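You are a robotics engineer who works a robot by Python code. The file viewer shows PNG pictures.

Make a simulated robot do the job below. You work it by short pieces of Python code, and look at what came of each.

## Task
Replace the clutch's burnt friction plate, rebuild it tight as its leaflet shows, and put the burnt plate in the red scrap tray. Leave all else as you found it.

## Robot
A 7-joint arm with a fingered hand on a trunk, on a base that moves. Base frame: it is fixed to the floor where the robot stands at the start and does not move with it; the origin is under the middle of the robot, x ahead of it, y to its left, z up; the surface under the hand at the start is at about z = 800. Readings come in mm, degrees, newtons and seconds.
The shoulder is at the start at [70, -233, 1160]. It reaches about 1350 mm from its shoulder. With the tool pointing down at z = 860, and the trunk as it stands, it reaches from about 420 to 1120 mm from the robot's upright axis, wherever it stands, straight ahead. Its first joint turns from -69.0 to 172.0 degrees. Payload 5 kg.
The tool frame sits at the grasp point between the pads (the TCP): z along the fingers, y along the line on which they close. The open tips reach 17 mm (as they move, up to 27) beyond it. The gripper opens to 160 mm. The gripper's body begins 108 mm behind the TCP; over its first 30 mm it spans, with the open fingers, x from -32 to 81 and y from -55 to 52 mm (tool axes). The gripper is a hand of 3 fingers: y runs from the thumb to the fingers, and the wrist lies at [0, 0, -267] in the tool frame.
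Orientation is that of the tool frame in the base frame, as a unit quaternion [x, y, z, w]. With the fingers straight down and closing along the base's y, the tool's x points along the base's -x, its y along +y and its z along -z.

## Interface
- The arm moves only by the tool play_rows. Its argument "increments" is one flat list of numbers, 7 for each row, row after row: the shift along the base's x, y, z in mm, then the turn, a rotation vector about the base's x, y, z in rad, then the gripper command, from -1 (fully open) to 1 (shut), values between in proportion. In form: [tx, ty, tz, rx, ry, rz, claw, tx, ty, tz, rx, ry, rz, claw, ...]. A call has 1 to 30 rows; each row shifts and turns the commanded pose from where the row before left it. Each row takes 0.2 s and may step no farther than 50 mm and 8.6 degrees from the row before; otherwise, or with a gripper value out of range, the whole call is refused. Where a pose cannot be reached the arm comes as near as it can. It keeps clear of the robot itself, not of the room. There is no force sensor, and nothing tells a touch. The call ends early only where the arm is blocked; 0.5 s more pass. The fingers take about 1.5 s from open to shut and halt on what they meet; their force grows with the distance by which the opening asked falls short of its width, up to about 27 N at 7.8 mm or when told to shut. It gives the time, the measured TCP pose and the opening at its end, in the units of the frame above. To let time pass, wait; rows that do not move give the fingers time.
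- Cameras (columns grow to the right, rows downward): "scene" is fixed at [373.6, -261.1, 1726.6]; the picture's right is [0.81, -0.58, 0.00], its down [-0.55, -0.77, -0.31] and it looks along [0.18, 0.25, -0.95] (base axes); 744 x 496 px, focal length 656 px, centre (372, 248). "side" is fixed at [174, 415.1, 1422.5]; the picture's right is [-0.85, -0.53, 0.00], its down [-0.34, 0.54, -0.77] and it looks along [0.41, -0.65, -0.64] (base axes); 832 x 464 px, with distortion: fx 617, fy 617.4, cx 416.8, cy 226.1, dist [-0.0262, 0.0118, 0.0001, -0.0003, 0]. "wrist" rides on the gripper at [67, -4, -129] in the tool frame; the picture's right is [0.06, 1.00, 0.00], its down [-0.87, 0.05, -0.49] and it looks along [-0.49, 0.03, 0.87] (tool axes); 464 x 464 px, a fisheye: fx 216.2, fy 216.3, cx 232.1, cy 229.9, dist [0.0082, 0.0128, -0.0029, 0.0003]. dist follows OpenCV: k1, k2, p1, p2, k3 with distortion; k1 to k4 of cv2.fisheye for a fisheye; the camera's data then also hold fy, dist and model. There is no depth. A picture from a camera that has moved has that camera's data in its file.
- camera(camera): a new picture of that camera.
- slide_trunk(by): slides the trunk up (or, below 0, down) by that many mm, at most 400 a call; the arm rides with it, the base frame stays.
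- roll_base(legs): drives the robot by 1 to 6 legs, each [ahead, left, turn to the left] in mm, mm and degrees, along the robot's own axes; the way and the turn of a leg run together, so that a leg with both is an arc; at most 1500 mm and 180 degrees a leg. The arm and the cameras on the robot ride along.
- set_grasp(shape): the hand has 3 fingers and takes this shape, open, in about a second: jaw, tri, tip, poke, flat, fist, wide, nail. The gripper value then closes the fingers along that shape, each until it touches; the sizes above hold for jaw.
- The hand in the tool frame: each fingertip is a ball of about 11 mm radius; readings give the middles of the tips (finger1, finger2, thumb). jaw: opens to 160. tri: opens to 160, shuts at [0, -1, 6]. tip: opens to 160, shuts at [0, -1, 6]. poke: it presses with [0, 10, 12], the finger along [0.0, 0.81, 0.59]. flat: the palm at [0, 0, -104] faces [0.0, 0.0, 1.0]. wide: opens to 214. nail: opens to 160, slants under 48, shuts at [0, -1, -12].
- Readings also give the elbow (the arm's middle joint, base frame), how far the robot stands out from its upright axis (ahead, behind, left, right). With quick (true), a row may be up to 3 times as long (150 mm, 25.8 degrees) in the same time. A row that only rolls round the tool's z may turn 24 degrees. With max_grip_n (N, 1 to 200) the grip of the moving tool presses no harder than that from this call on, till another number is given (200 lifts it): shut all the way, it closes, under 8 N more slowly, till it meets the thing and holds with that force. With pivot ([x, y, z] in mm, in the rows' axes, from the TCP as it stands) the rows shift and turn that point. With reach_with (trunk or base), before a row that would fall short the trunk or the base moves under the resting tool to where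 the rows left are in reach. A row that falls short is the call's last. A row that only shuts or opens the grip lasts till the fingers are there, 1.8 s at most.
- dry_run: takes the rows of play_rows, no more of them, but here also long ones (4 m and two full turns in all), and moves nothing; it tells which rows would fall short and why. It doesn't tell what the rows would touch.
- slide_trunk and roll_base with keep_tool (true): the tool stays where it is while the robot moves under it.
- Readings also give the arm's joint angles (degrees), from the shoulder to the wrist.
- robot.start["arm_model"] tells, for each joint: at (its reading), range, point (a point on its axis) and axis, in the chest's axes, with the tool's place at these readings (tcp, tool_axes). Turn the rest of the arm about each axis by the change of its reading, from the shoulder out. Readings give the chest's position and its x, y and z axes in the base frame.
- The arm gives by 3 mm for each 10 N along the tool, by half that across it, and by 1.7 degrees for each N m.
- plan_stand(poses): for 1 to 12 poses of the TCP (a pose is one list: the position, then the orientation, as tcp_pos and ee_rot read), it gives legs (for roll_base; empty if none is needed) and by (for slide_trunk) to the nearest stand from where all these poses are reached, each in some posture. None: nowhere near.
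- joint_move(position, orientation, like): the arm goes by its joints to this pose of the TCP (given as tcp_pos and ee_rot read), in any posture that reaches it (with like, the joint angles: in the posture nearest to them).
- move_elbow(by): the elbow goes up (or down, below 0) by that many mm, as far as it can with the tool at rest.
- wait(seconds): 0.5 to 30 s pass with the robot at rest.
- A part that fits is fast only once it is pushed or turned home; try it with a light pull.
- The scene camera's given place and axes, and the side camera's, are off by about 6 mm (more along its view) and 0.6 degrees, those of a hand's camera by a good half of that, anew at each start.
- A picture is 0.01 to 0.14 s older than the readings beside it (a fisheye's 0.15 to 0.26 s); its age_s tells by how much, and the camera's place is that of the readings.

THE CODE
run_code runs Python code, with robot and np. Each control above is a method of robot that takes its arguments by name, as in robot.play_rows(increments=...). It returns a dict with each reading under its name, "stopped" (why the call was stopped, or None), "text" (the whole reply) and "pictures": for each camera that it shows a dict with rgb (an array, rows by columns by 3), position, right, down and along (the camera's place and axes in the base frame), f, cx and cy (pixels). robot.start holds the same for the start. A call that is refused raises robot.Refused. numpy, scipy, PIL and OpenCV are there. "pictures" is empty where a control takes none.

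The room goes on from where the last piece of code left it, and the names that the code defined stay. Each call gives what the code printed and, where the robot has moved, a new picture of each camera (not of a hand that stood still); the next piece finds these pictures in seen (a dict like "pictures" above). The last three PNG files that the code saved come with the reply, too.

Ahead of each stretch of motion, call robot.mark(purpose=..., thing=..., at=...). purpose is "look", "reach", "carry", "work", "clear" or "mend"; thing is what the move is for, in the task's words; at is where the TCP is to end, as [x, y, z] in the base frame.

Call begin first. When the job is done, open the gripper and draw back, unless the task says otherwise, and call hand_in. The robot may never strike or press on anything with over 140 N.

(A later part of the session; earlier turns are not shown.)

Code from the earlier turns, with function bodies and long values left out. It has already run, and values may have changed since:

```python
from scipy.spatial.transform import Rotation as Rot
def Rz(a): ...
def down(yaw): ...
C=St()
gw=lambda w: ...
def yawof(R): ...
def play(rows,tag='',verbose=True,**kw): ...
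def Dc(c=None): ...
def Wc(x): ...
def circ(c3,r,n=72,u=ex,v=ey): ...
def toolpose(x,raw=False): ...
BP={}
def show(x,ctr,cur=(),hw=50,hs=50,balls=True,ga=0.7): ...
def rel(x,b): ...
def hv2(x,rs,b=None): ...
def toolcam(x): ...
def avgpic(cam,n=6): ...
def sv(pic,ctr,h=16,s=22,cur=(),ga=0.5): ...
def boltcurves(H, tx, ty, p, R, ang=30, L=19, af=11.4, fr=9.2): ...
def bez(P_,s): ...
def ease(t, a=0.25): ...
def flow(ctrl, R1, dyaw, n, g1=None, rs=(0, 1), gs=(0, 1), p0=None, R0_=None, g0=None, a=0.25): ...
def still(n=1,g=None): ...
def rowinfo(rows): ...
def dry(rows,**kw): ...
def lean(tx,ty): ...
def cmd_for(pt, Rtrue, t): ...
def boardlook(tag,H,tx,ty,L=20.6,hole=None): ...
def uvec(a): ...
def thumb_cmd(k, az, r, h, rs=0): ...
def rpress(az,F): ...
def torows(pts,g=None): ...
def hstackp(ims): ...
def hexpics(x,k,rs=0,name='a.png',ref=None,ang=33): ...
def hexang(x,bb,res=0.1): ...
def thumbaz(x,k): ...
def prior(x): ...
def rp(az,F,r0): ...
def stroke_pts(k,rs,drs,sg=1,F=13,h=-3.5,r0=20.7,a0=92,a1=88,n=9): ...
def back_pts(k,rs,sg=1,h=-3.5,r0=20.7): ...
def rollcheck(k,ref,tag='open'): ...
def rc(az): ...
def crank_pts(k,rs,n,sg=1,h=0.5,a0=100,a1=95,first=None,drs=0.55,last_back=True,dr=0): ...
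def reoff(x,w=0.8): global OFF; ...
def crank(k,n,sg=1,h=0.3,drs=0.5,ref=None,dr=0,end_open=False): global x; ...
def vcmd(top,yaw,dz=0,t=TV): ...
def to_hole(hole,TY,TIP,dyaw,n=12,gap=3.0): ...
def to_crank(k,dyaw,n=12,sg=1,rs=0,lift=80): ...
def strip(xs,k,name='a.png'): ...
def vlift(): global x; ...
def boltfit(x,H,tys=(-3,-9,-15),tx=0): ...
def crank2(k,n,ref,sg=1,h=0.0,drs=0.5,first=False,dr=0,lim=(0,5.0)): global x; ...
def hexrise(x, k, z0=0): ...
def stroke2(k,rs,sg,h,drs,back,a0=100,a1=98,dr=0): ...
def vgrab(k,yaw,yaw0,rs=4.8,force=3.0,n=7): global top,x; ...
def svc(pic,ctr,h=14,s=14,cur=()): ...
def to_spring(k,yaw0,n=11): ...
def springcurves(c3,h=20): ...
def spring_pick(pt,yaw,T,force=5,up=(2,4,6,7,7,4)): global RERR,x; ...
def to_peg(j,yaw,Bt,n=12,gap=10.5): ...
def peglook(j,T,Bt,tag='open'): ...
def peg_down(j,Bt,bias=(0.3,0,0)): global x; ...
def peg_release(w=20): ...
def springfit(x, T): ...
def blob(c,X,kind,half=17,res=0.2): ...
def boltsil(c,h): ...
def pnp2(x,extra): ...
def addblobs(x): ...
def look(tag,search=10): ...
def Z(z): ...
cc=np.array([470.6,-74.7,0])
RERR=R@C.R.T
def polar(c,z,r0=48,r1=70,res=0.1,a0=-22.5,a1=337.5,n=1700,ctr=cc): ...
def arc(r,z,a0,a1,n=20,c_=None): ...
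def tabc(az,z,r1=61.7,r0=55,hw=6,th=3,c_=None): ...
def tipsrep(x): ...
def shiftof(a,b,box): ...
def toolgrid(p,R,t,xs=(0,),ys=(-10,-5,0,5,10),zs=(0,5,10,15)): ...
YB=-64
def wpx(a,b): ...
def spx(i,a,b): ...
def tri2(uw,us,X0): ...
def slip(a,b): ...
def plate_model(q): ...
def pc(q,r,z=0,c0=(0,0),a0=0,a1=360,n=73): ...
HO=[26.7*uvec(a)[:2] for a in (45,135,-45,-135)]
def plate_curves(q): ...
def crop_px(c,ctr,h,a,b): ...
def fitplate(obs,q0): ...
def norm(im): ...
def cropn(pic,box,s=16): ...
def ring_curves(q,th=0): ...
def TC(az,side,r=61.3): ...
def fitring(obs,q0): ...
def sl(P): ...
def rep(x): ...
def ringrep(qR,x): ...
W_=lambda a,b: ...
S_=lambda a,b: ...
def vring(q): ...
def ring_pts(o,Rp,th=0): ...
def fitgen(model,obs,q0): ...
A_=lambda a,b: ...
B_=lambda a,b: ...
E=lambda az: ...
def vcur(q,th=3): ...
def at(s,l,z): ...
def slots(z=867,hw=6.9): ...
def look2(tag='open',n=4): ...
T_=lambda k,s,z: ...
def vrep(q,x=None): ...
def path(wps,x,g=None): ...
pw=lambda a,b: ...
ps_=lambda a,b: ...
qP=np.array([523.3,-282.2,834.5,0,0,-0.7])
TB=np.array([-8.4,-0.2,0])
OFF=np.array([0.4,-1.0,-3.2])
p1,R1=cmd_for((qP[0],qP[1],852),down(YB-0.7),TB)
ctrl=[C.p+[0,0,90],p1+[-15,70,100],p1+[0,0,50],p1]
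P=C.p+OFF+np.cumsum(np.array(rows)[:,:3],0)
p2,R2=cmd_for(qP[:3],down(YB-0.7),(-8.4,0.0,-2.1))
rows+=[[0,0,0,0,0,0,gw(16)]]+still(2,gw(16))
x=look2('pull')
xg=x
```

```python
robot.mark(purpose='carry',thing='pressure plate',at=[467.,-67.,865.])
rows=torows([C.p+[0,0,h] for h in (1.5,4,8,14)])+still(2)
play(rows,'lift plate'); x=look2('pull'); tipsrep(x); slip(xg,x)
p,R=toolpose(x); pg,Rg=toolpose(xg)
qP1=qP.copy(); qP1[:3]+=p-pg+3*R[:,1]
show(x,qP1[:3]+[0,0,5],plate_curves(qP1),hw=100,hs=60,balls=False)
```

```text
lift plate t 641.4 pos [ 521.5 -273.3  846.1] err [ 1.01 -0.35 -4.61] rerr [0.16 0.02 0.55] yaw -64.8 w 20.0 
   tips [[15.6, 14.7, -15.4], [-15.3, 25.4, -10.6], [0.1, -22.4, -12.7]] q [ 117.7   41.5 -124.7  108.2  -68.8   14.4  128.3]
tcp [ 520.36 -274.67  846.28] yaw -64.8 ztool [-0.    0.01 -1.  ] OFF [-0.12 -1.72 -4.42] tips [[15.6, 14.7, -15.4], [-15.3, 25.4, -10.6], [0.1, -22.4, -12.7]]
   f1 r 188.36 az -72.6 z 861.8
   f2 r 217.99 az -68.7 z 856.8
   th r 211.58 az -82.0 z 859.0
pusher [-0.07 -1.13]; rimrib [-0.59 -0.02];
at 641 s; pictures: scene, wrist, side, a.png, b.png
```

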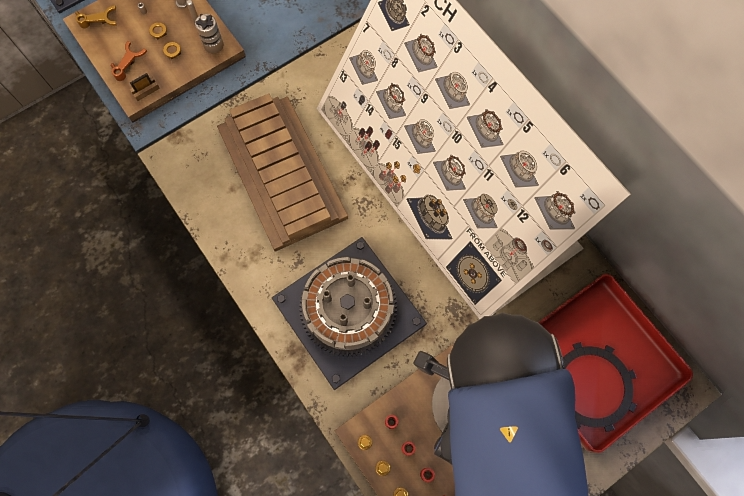

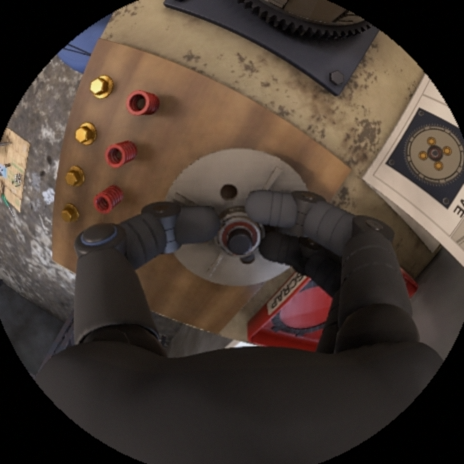

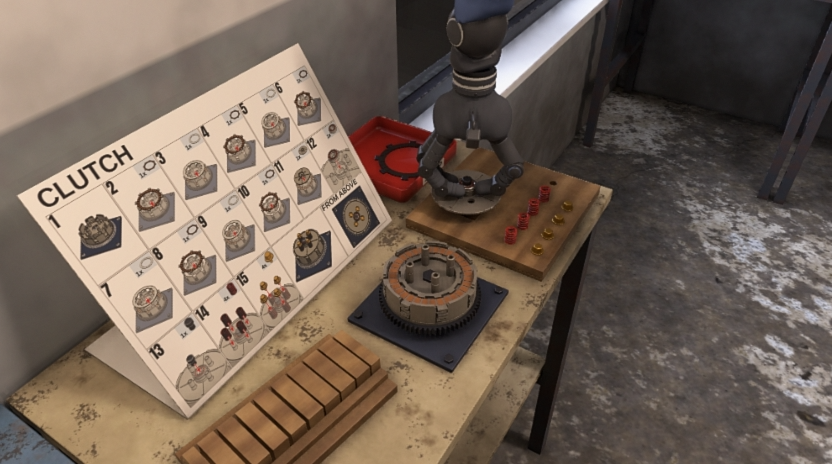

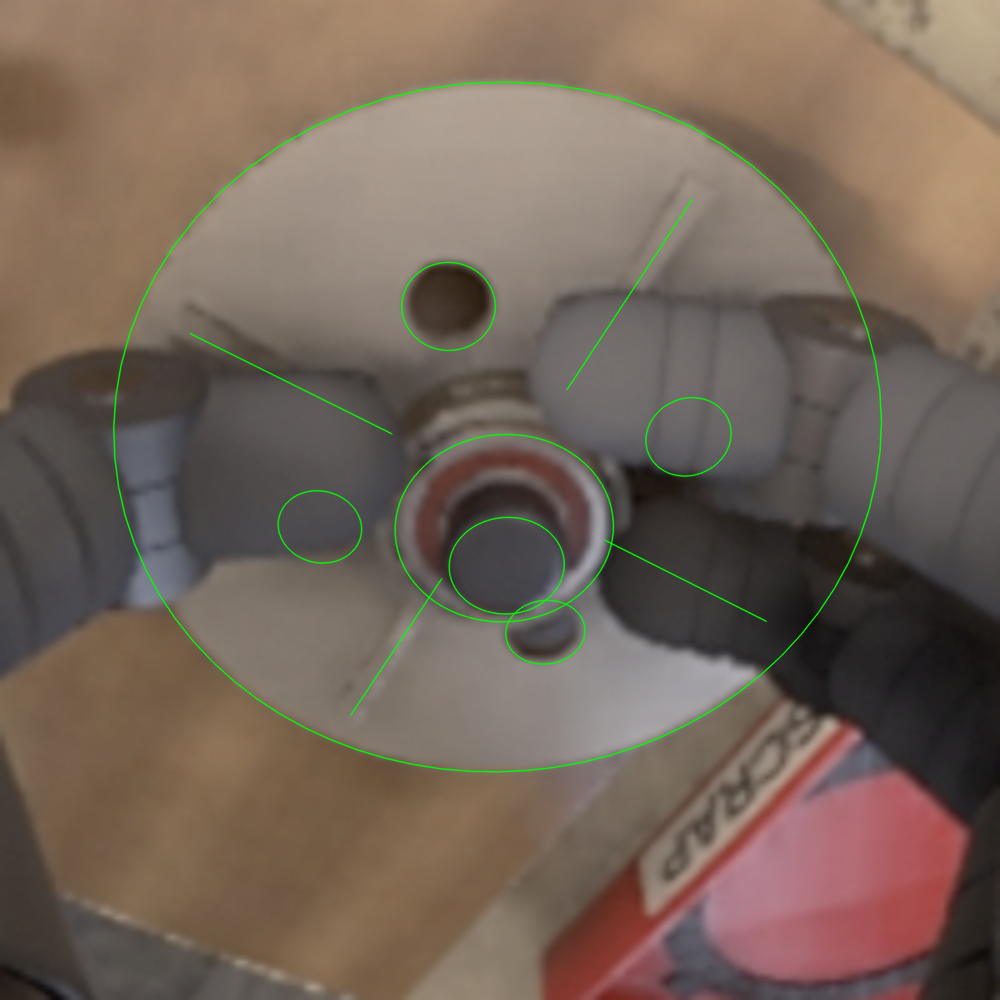

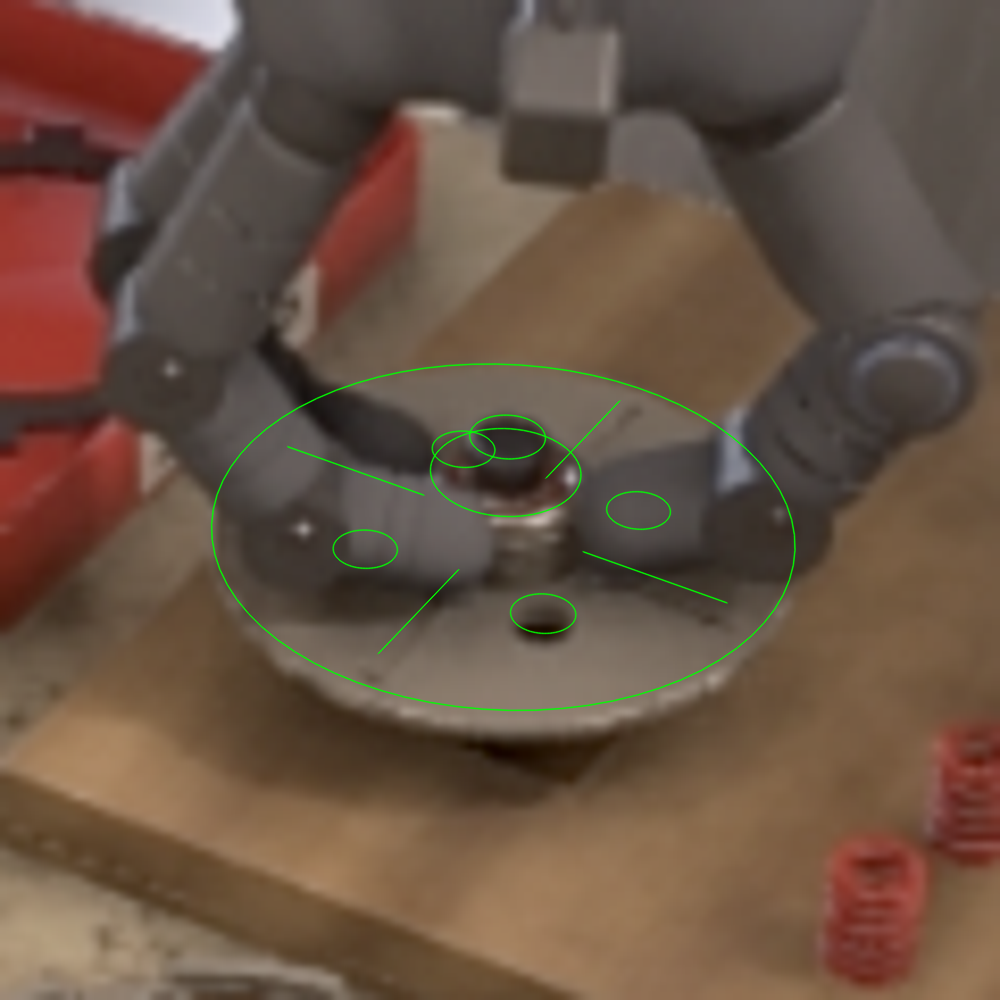

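```python
TP=np.array([-8.0,3.0,0.5])
OFF=np.array([1.9,-0.9,-4.3])
p1,R1=cmd_for((cc[0],cc[1],897),down(-64.6),TP)
ctrl=[C.p+[0,10,62],p1+[15,-70,32],p1+[0,0,24],p1]
rows=flow(ctrl,R1,0.2,17,a=0.35)+still(2)
rowinfo(rows); P=C.p+OFF+np.cumsum(np.array(rows)[:,:3],0)+down(-64.6)@TP; print(np.c_[np.linalg.norm(P[:,:2]-cc[:2],axis=1),P[:,2]].round(0).tolist())
play(rows,'plate over posts'); x=look2('pull'); tipsrep(x); slip(xg,x)
p,R=toolpose(x); qP2=np.r_[p+R@TP,0,0,-0.5]
posts=[(circ(np.r_[BP[k][:2],886.5],5),(0,255,255)) for k in 'ABCD']
show(x,qP2[:3]+[0,0,5],plate_curves(qP2)+posts,hw=90,hs=65,balls=False)
```

```text
19 rows, max step 22.4 mm, 0.0 deg
[[213.0, 848.0], [211.0, 853.0], [207.0, 862.0], [199.0, 872.0], [186.0, 883.0], [168.0, 893.0], [148.0, 902.0], [126.0, 908.0], [104.0, 913.0], [82.0, 915.0], [60.0, 917.0], [39.0, 916.0], [23.0, 914.0], [10.0, 909.0], [3.0, 904.0], [0.0, 899.0], [0.0, 897.0], [0.0, 897.0], [0.0, 897.0]]
plate over posts t 645.3 pos [463.2 -68.  897.4] err [ 0.64 -0.14 -4.4 ] rerr [0.03 0.24 0.86] yaw -64.4 w 20.2 
   tips [[15.1, 14.2, -13.7], [-15.5, 24.8, -11.1], [0.1, -22.4, -12.7]] q [ 118.    26.6 -115.1  113.8  -69.1   17.9  149.7]
tcp [464.1  -68.51 898.24] yaw -64.4 ztool [-0.    0.01 -1.  ] OFF [ 1.54 -0.65 -3.56] tips [[15.1, 14.2, -13.7], [-15.5, 24.8, -11.1], [0.1, -22.4, -12.7]]
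   f1 r 25.87 az 90.4 z 912.0
   f2 r 22.76 az 7.2 z 909.3
   th r 26.95 az -172.7 z 910.9
pusher [-2.96 -3.45]; rimrib [-3.33 -0.39];
at 645 s; pictures: scene, wrist, side, a.png, b.png
```

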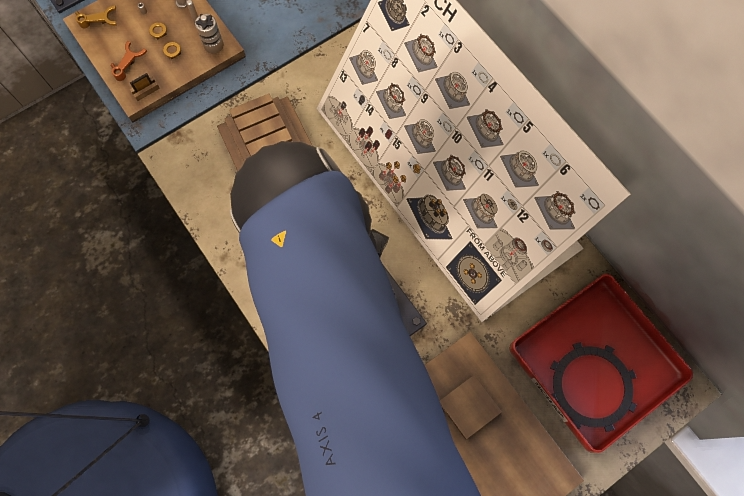

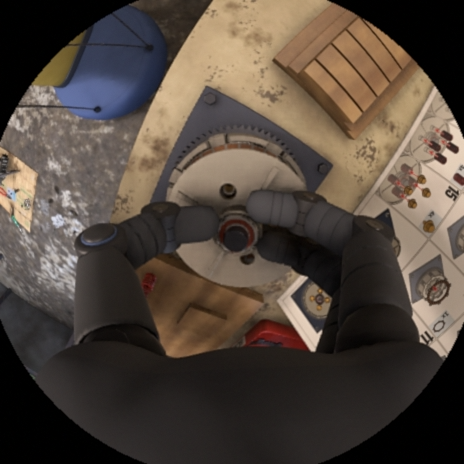

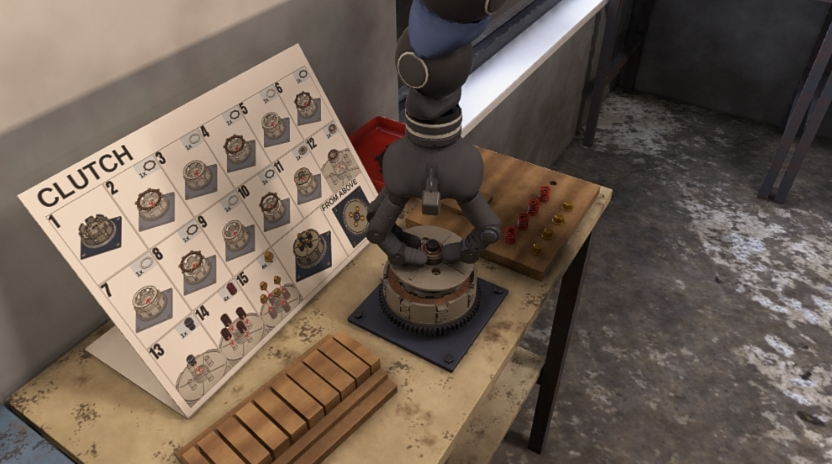

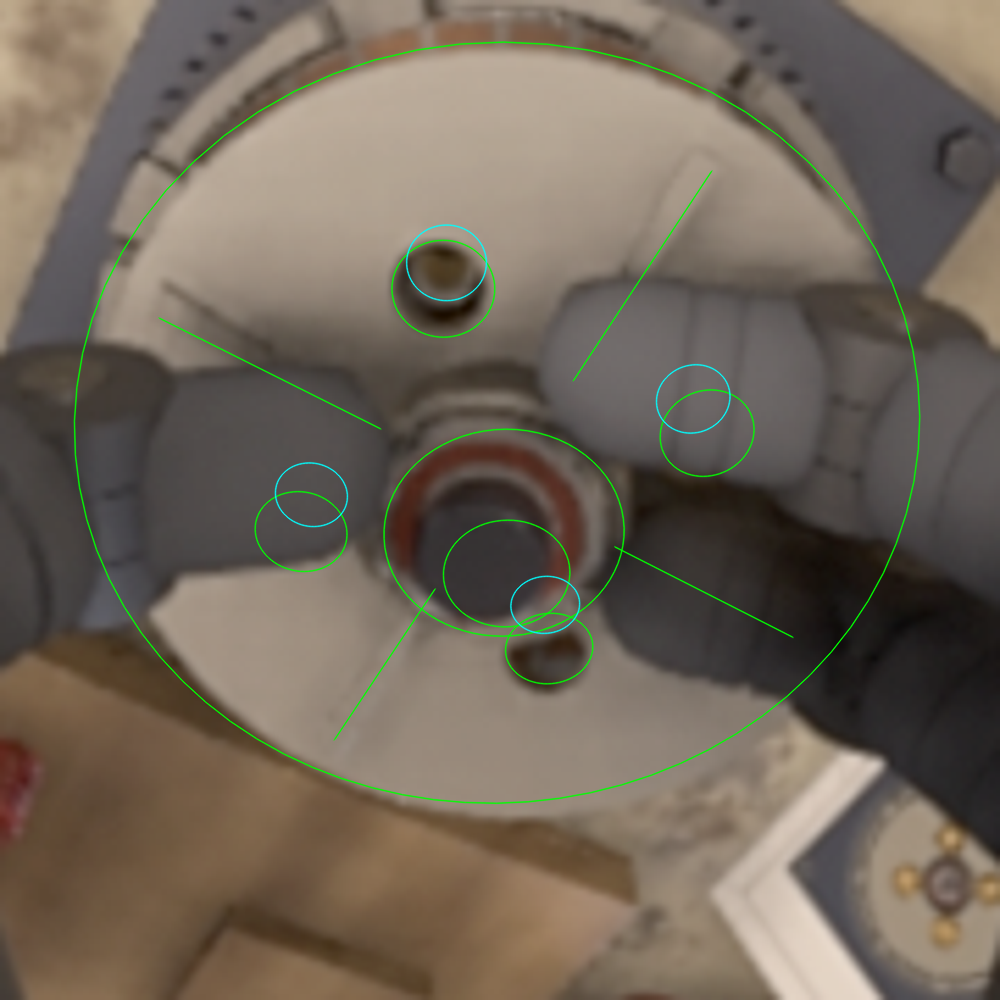

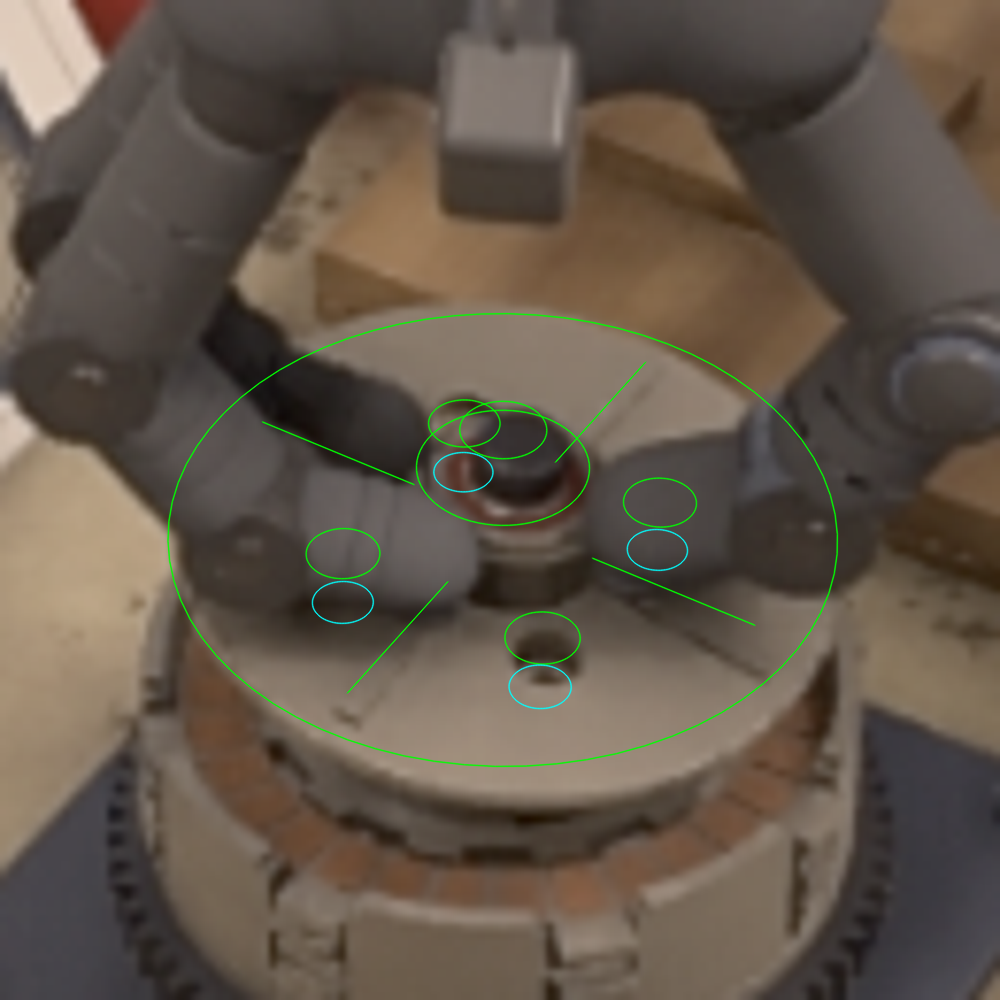

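```python
c=Wc(x); d=Dc(x['pics']['side']); ctr=qP2[:3]+[0,0,5]
pw=lambda a,b:crop_px(c,ctr,90,a,b); ps_=lambda a,b:crop_px(d,ctr,65,a,b)
obs=[(c,[-18.88,18.88,0],pw(438,286)),(c,[18.88,-18.88,0],pw(548,656)),(c,[0,0,21.3],pw(483,560)),(d,[-18.88,18.88,0],ps_(545,657)),(d,[0,0,21.3],ps_(524,445))]
obs+=[(c,'rim',pw(*p_)) for p_ in ((480,52),(200,185),(103,330),(152,615),(300,760),(500,817),(740,750),(700,105),(850,232))]
obs+=[(d,'rim',ps_(*p_)) for p_ in ((520,792),(480,299),(700,355),(700,745),(300,722))]
qP3,res=fitplate(obs,qP2); print(qP3.round(2),res.round(1)); o,Rp=plate_model(qP3)
print('in tool',rel(x,o).round(1))
for k,h in zip('ABCD',HO): print(k,(o+Rp@np.r_[h,0]).round(1),'under',(o+Rp@np.r_[h,-5]).round(1),BP[k][:2].round(1))
show(x,ctr,plate_curves(qP3)+posts,hw=90,hs=65,balls=False)
```

```text
[471.   -76.44 894.32  -1.15  -6.92   0.37] [ 0.1  0.9 -0.1  0.2  0.2  0.3  0.1 -0.3 -0.9 -0.1  0.2 -1.6  0.8 -0.6 -0.1  0.2 -0.5 -0.3  0.4  0.1  0.2  0.9 -1.3 -0.3]
in tool [-10.1   2.8   3.9]
A [489.6 -57.4 896.2] under [490.2 -57.5 891.2] [489.6 -55.9]
B [452.2 -57.7 891.7] under [452.8 -57.8 886.7] [451.9 -55.6]
C [489.8 -95.2 897. ] under [490.4 -95.3 892. ] [489.2 -93.6]
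D [452.4 -95.5 892.4] under [453.  -95.6 887.5] [451.6 -93.7]
at 645 s; pictures: a.png, b.png
```

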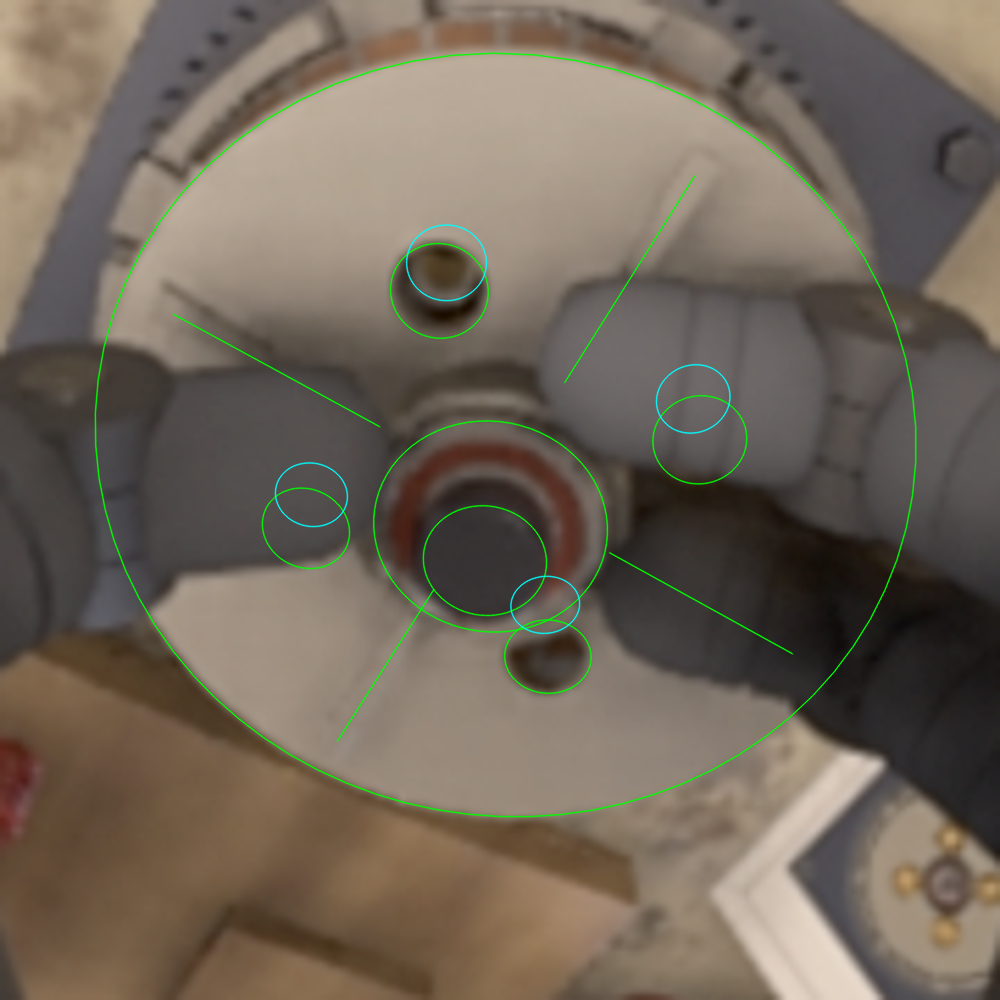

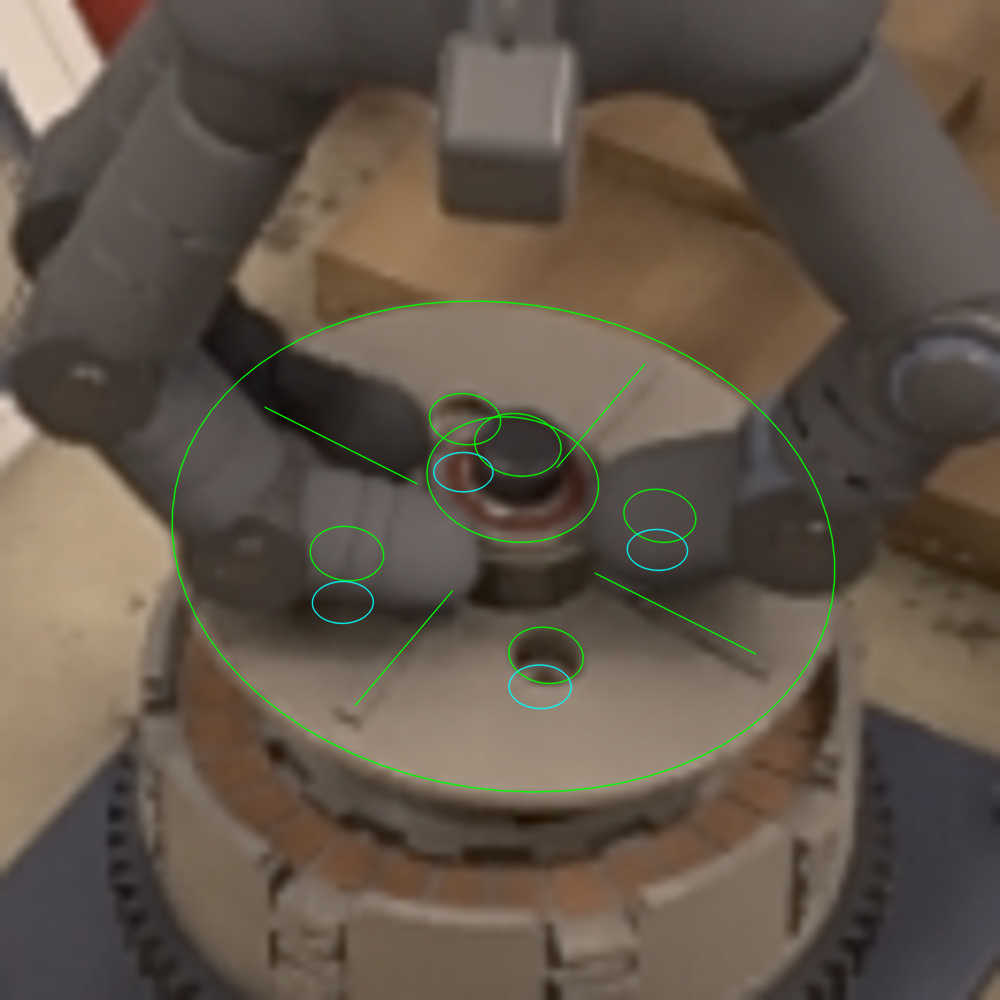

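```python
def inhand(x,o,Ro):
    p,R=toolpose(x); return R.T@(o-p),R.T@Ro
def cmd_obj(x,tp,Rrel,o_t,R_t):
    # command that puts the held object at o_t,R_t, from the pose measured in x
    p,R=toolpose(x); Rt=R_t@Rrel.T; pt=o_t-Rt@tp
    return C.p+(pt-p),Rt@R.T@C.R
tp,Rrel=inhand(x,o,Rp); xp=x
p1,R1=cmd_obj(x,tp,Rrel,np.r_[cc[:2],894.5],Rz(-0.45))
print(p1-C.p,np.degrees(Rot.from_matrix(R1@C.R.T).as_rotvec()))
rows=flow([(C.p+p1)/2+[0,0,1.0],p1],R1,0,6,a=0.4)+still(2)
play(rows,'level plate'); x=look2('pull'); tipsrep(x); slip(xp,x)
p,R=toolpose(x); o2=p+R@tp; R2=R@Rrel
def toq(o,Rp):
    z=Rp[:,2]; ax=np.cross([0,0,1],z); rv=ax/max(np.linalg.norm(ax),1e-9)*np.arccos(np.clip(z[2],-1,1)); M=Rot.from_rotvec(rv).as_matrix().T@Rp
    return np.r_[o,np.degrees(rv[:2]),np.degrees(np.arctan2(M[1,0],M[0,0]))]
qP4=toq(o2,R2); print(qP4.round(2))
ctr=o2+[0,0,5]; show(x,ctr,plate_curves(qP4)+posts,hw=90,hs=65,balls=False)
```

```text
[0.25 1.74 1.14] [ 1.2   6.92 -0.82]
level plate t 647.0 pos [464.6 -65.9 899.8] err [ 1.8   0.22 -3.14] rerr [-0.06 -0.14  0.9 ] yaw -65.2 w 19.8 
   tips [[15.1, 14.2, -13.7], [-15.5, 24.8, -11.1], [-0.1, -22.8, -12.3]] q [ 116.7   26.2 -114.8  109.4  -70.2   24.9  146.8]
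tcp [464.77 -67.05 898.79] yaw -65.4 ztool [-0.12  0.03 -0.99] OFF [ 1.97 -0.94 -4.15] tips [[15.1, 14.2, -13.7], [-15.5, 24.8, -11.1], [-0.1, -22.8, -12.3]]
   f1 r 27.04 az 85.0 z 912.1
   f2 r 24.54 az 8.5 z 906.3
   th r 25.05 az -174.7 z 913.2
pusher [ 0.29 -0.17]; rimrib [-0.54  0.12]; 
[471.03 -75.   893.95  -0.03  -0.29  -0.55]
at 647 s; pictures: scene, wrist, side, a.png, b.png
```

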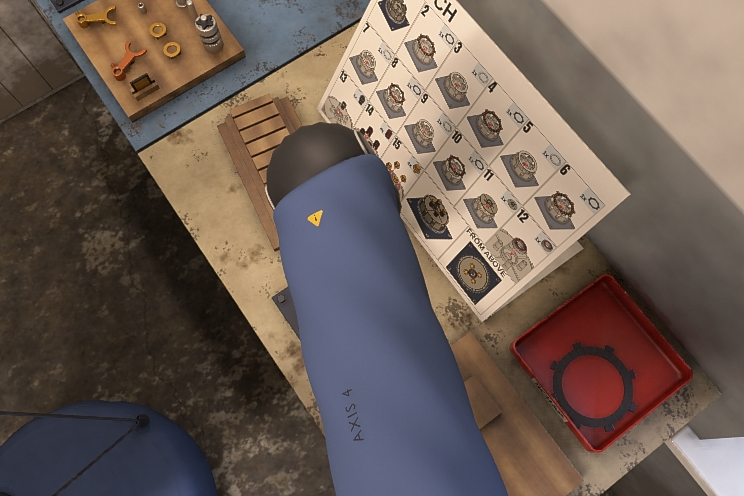

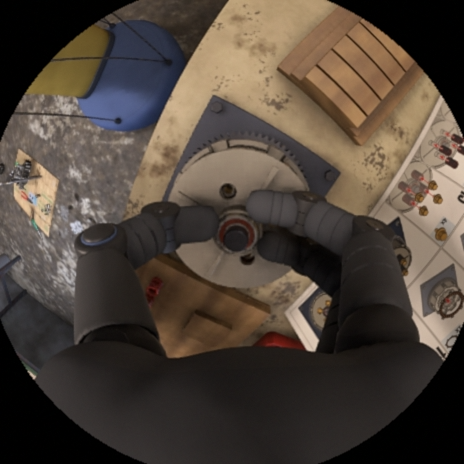

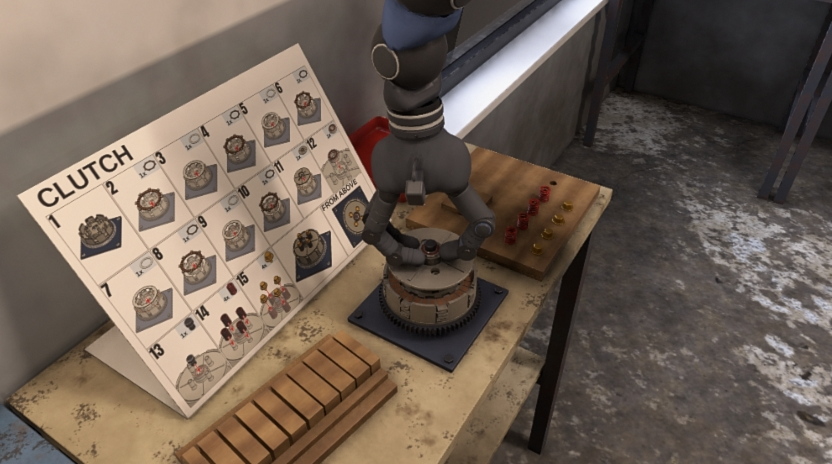

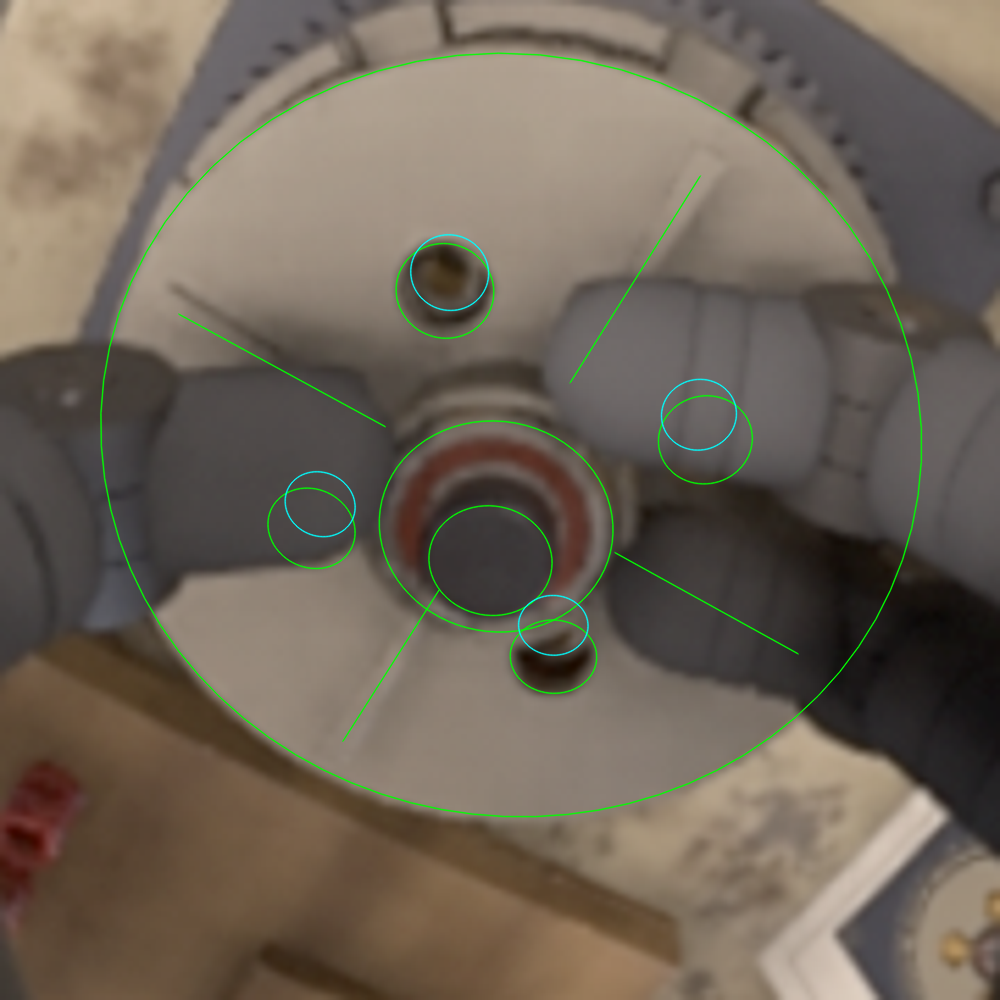

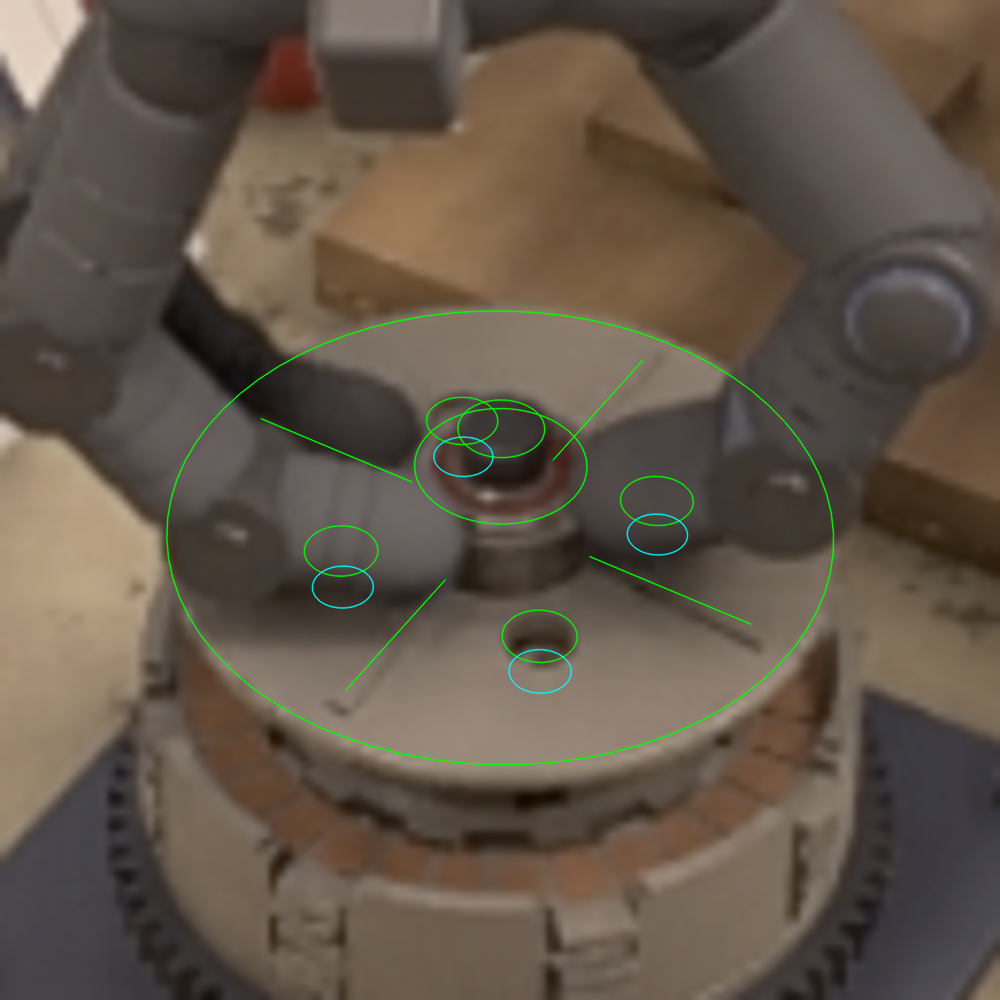

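```python
xp=x
rows=torows([C.p+v for v in ([-0.3,0.1,-0.7],[-0.4,0.1,-2],[-0.4,0.1,-3.5],[-0.4,0.1,-5],[-0.4,0.1,-7],[-0.4,0.1,-9.5])])+still(2)
play(rows,'plate on posts'); x=look2('pull'); tipsrep(x); slip(xp,x)
p,R=toolpose(x); o2=p+R@tp; R2=R@Rrel; qP4=toq(o2,R2); print(qP4.round(2))
ctr=o2+[0,0,5]; show(x,ctr,plate_curves(qP4)+posts,hw=90,hs=65,balls=False)
```

```text
plate on posts t 648.7 pos [463.9 -67.5 888.4] err [ 1.5  -1.48 -5.04] rerr [-0.   -0.05  0.9 ] yaw -65.2 w 19.8 
   tips [[15.1, 14.2, -13.7], [-15.5, 24.8, -11.1], [-0.1, -22.8, -12.3]] q [ 116.    26.3 -114.9  109.5  -69.9   24.2  146.9]
tcp [464.18 -67.52 889.24] yaw -65.4 ztool [-0.12  0.03 -0.99] OFF [ 1.77 -1.51 -4.2 ] tips [[15.1, 14.2, -13.7], [-15.5, 24.8, -11.1], [-0.1, -22.8, -12.3]]
   f1 r 26.50 az 86.1 z 902.6
   f2 r 23.89 az 7.6 z 896.7
   th r 25.67 az -173.8 z 903.6
pusher [-0.03 -0.05]; rimrib [-0.05  0.1 ]; 
[470.43 -75.46 884.37   0.06  -0.19  -0.56]
at 649 s; pictures: scene, wrist, side, a.png, b.png
```

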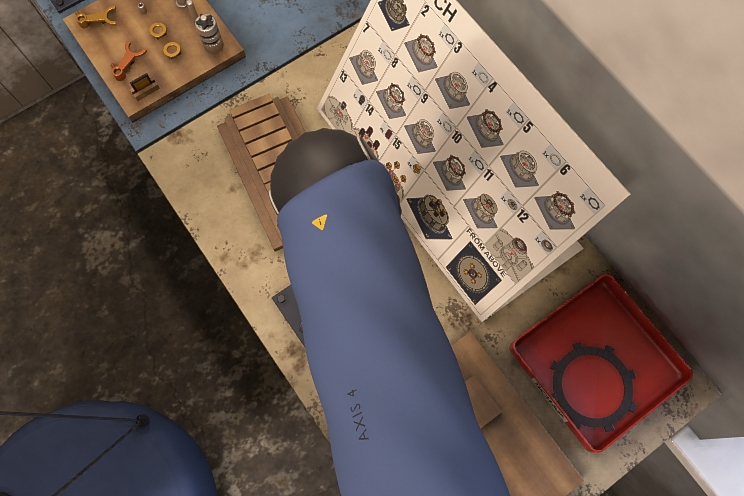

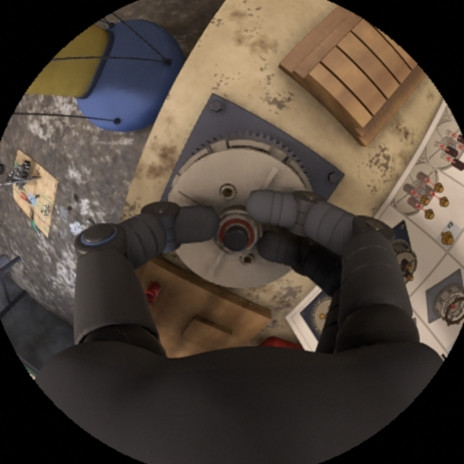

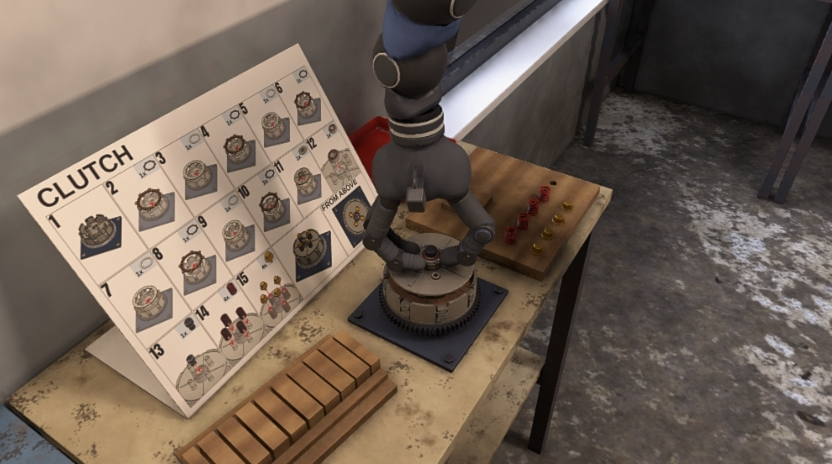

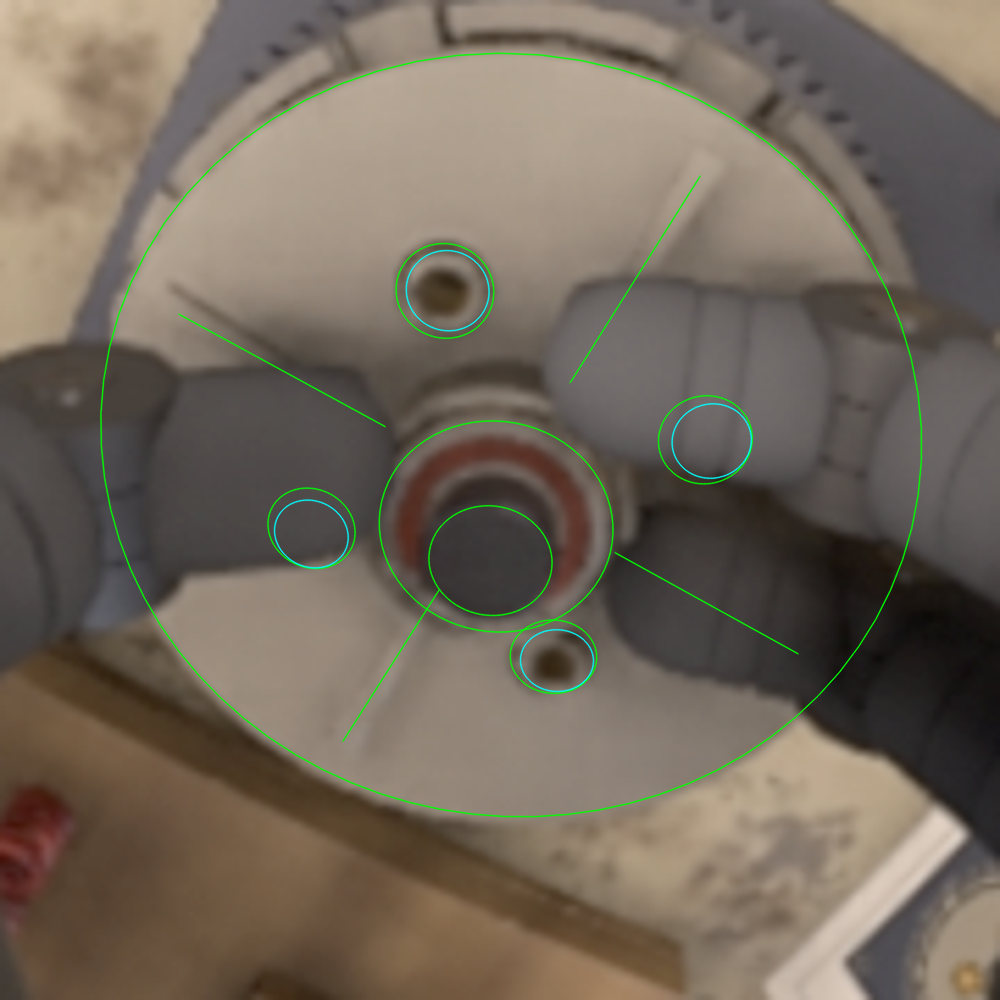

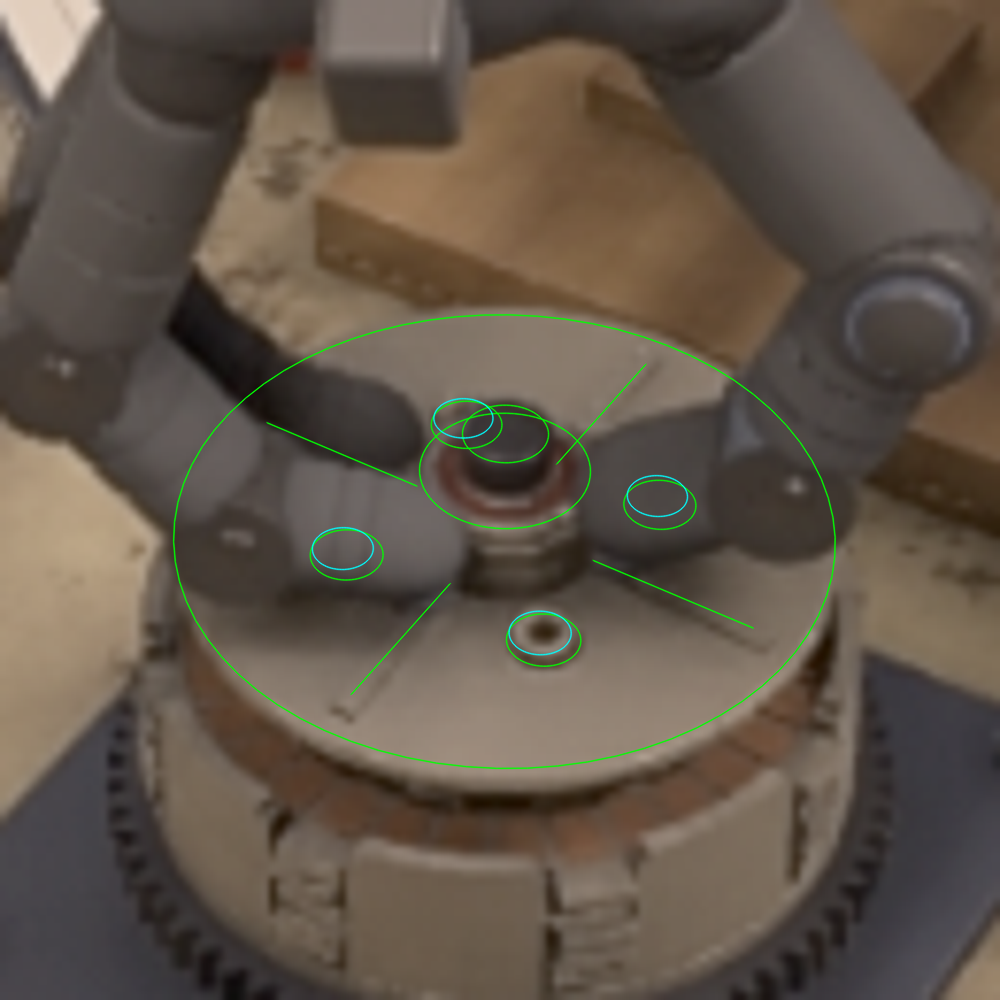

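```python
xp=x
rows=flow([C.p+[0.1,0.5,-18.3]],C.R,0,7,a=0.4)+still(2)
play(rows,'plate down'); x=look2('pull'); tipsrep(x); slip(xp,x)
p,R=toolpose(x); o2=p+R@tp; R2=R@Rrel; qP4=toq(o2,R2); print(qP4.round(2))
qPS=np.r_[cc[:2],867,0,0,-0.45]
ctr=o2+[0,0,5]; show(x,ctr,plate_curves(qPS)+posts,hw=90,hs=65,balls=False)
```

```text
plate down t 650.6 pos [463.5 -66.3 870.9] err [ 1.   -0.78 -4.24] rerr [-0.   -0.05  0.9 ] yaw -65.2 w 19.8 
   tips [[15.1, 14.2, -13.7], [-15.5, 24.8, -11.1], [-0.1, -22.8, -12.3]] q [ 115.    26.  -115.8  109.5  -68.8   23.   147.1]
tcp [464.13 -66.64 871.4 ] yaw -65.4 ztool [-0.12  0.03 -0.99] OFF [ 1.62 -1.12 -3.74] tips [[15.1, 14.2, -13.7], [-15.5, 24.8, -11.1], [-0.1, -22.8, -12.3]]
   f1 r 27.40 az 86.3 z 884.7
   f2 r 23.98 az 9.7 z 878.9
   th r 25.63 az -175.8 z 885.8
pusher [-0.08  0.4 ]; rimrib [ 0.32 -0.07]; 
[470.38 -74.58 866.54   0.01  -0.18  -0.56]
at 651 s; pictures: scene, wrist, side, a.png, b.png
```

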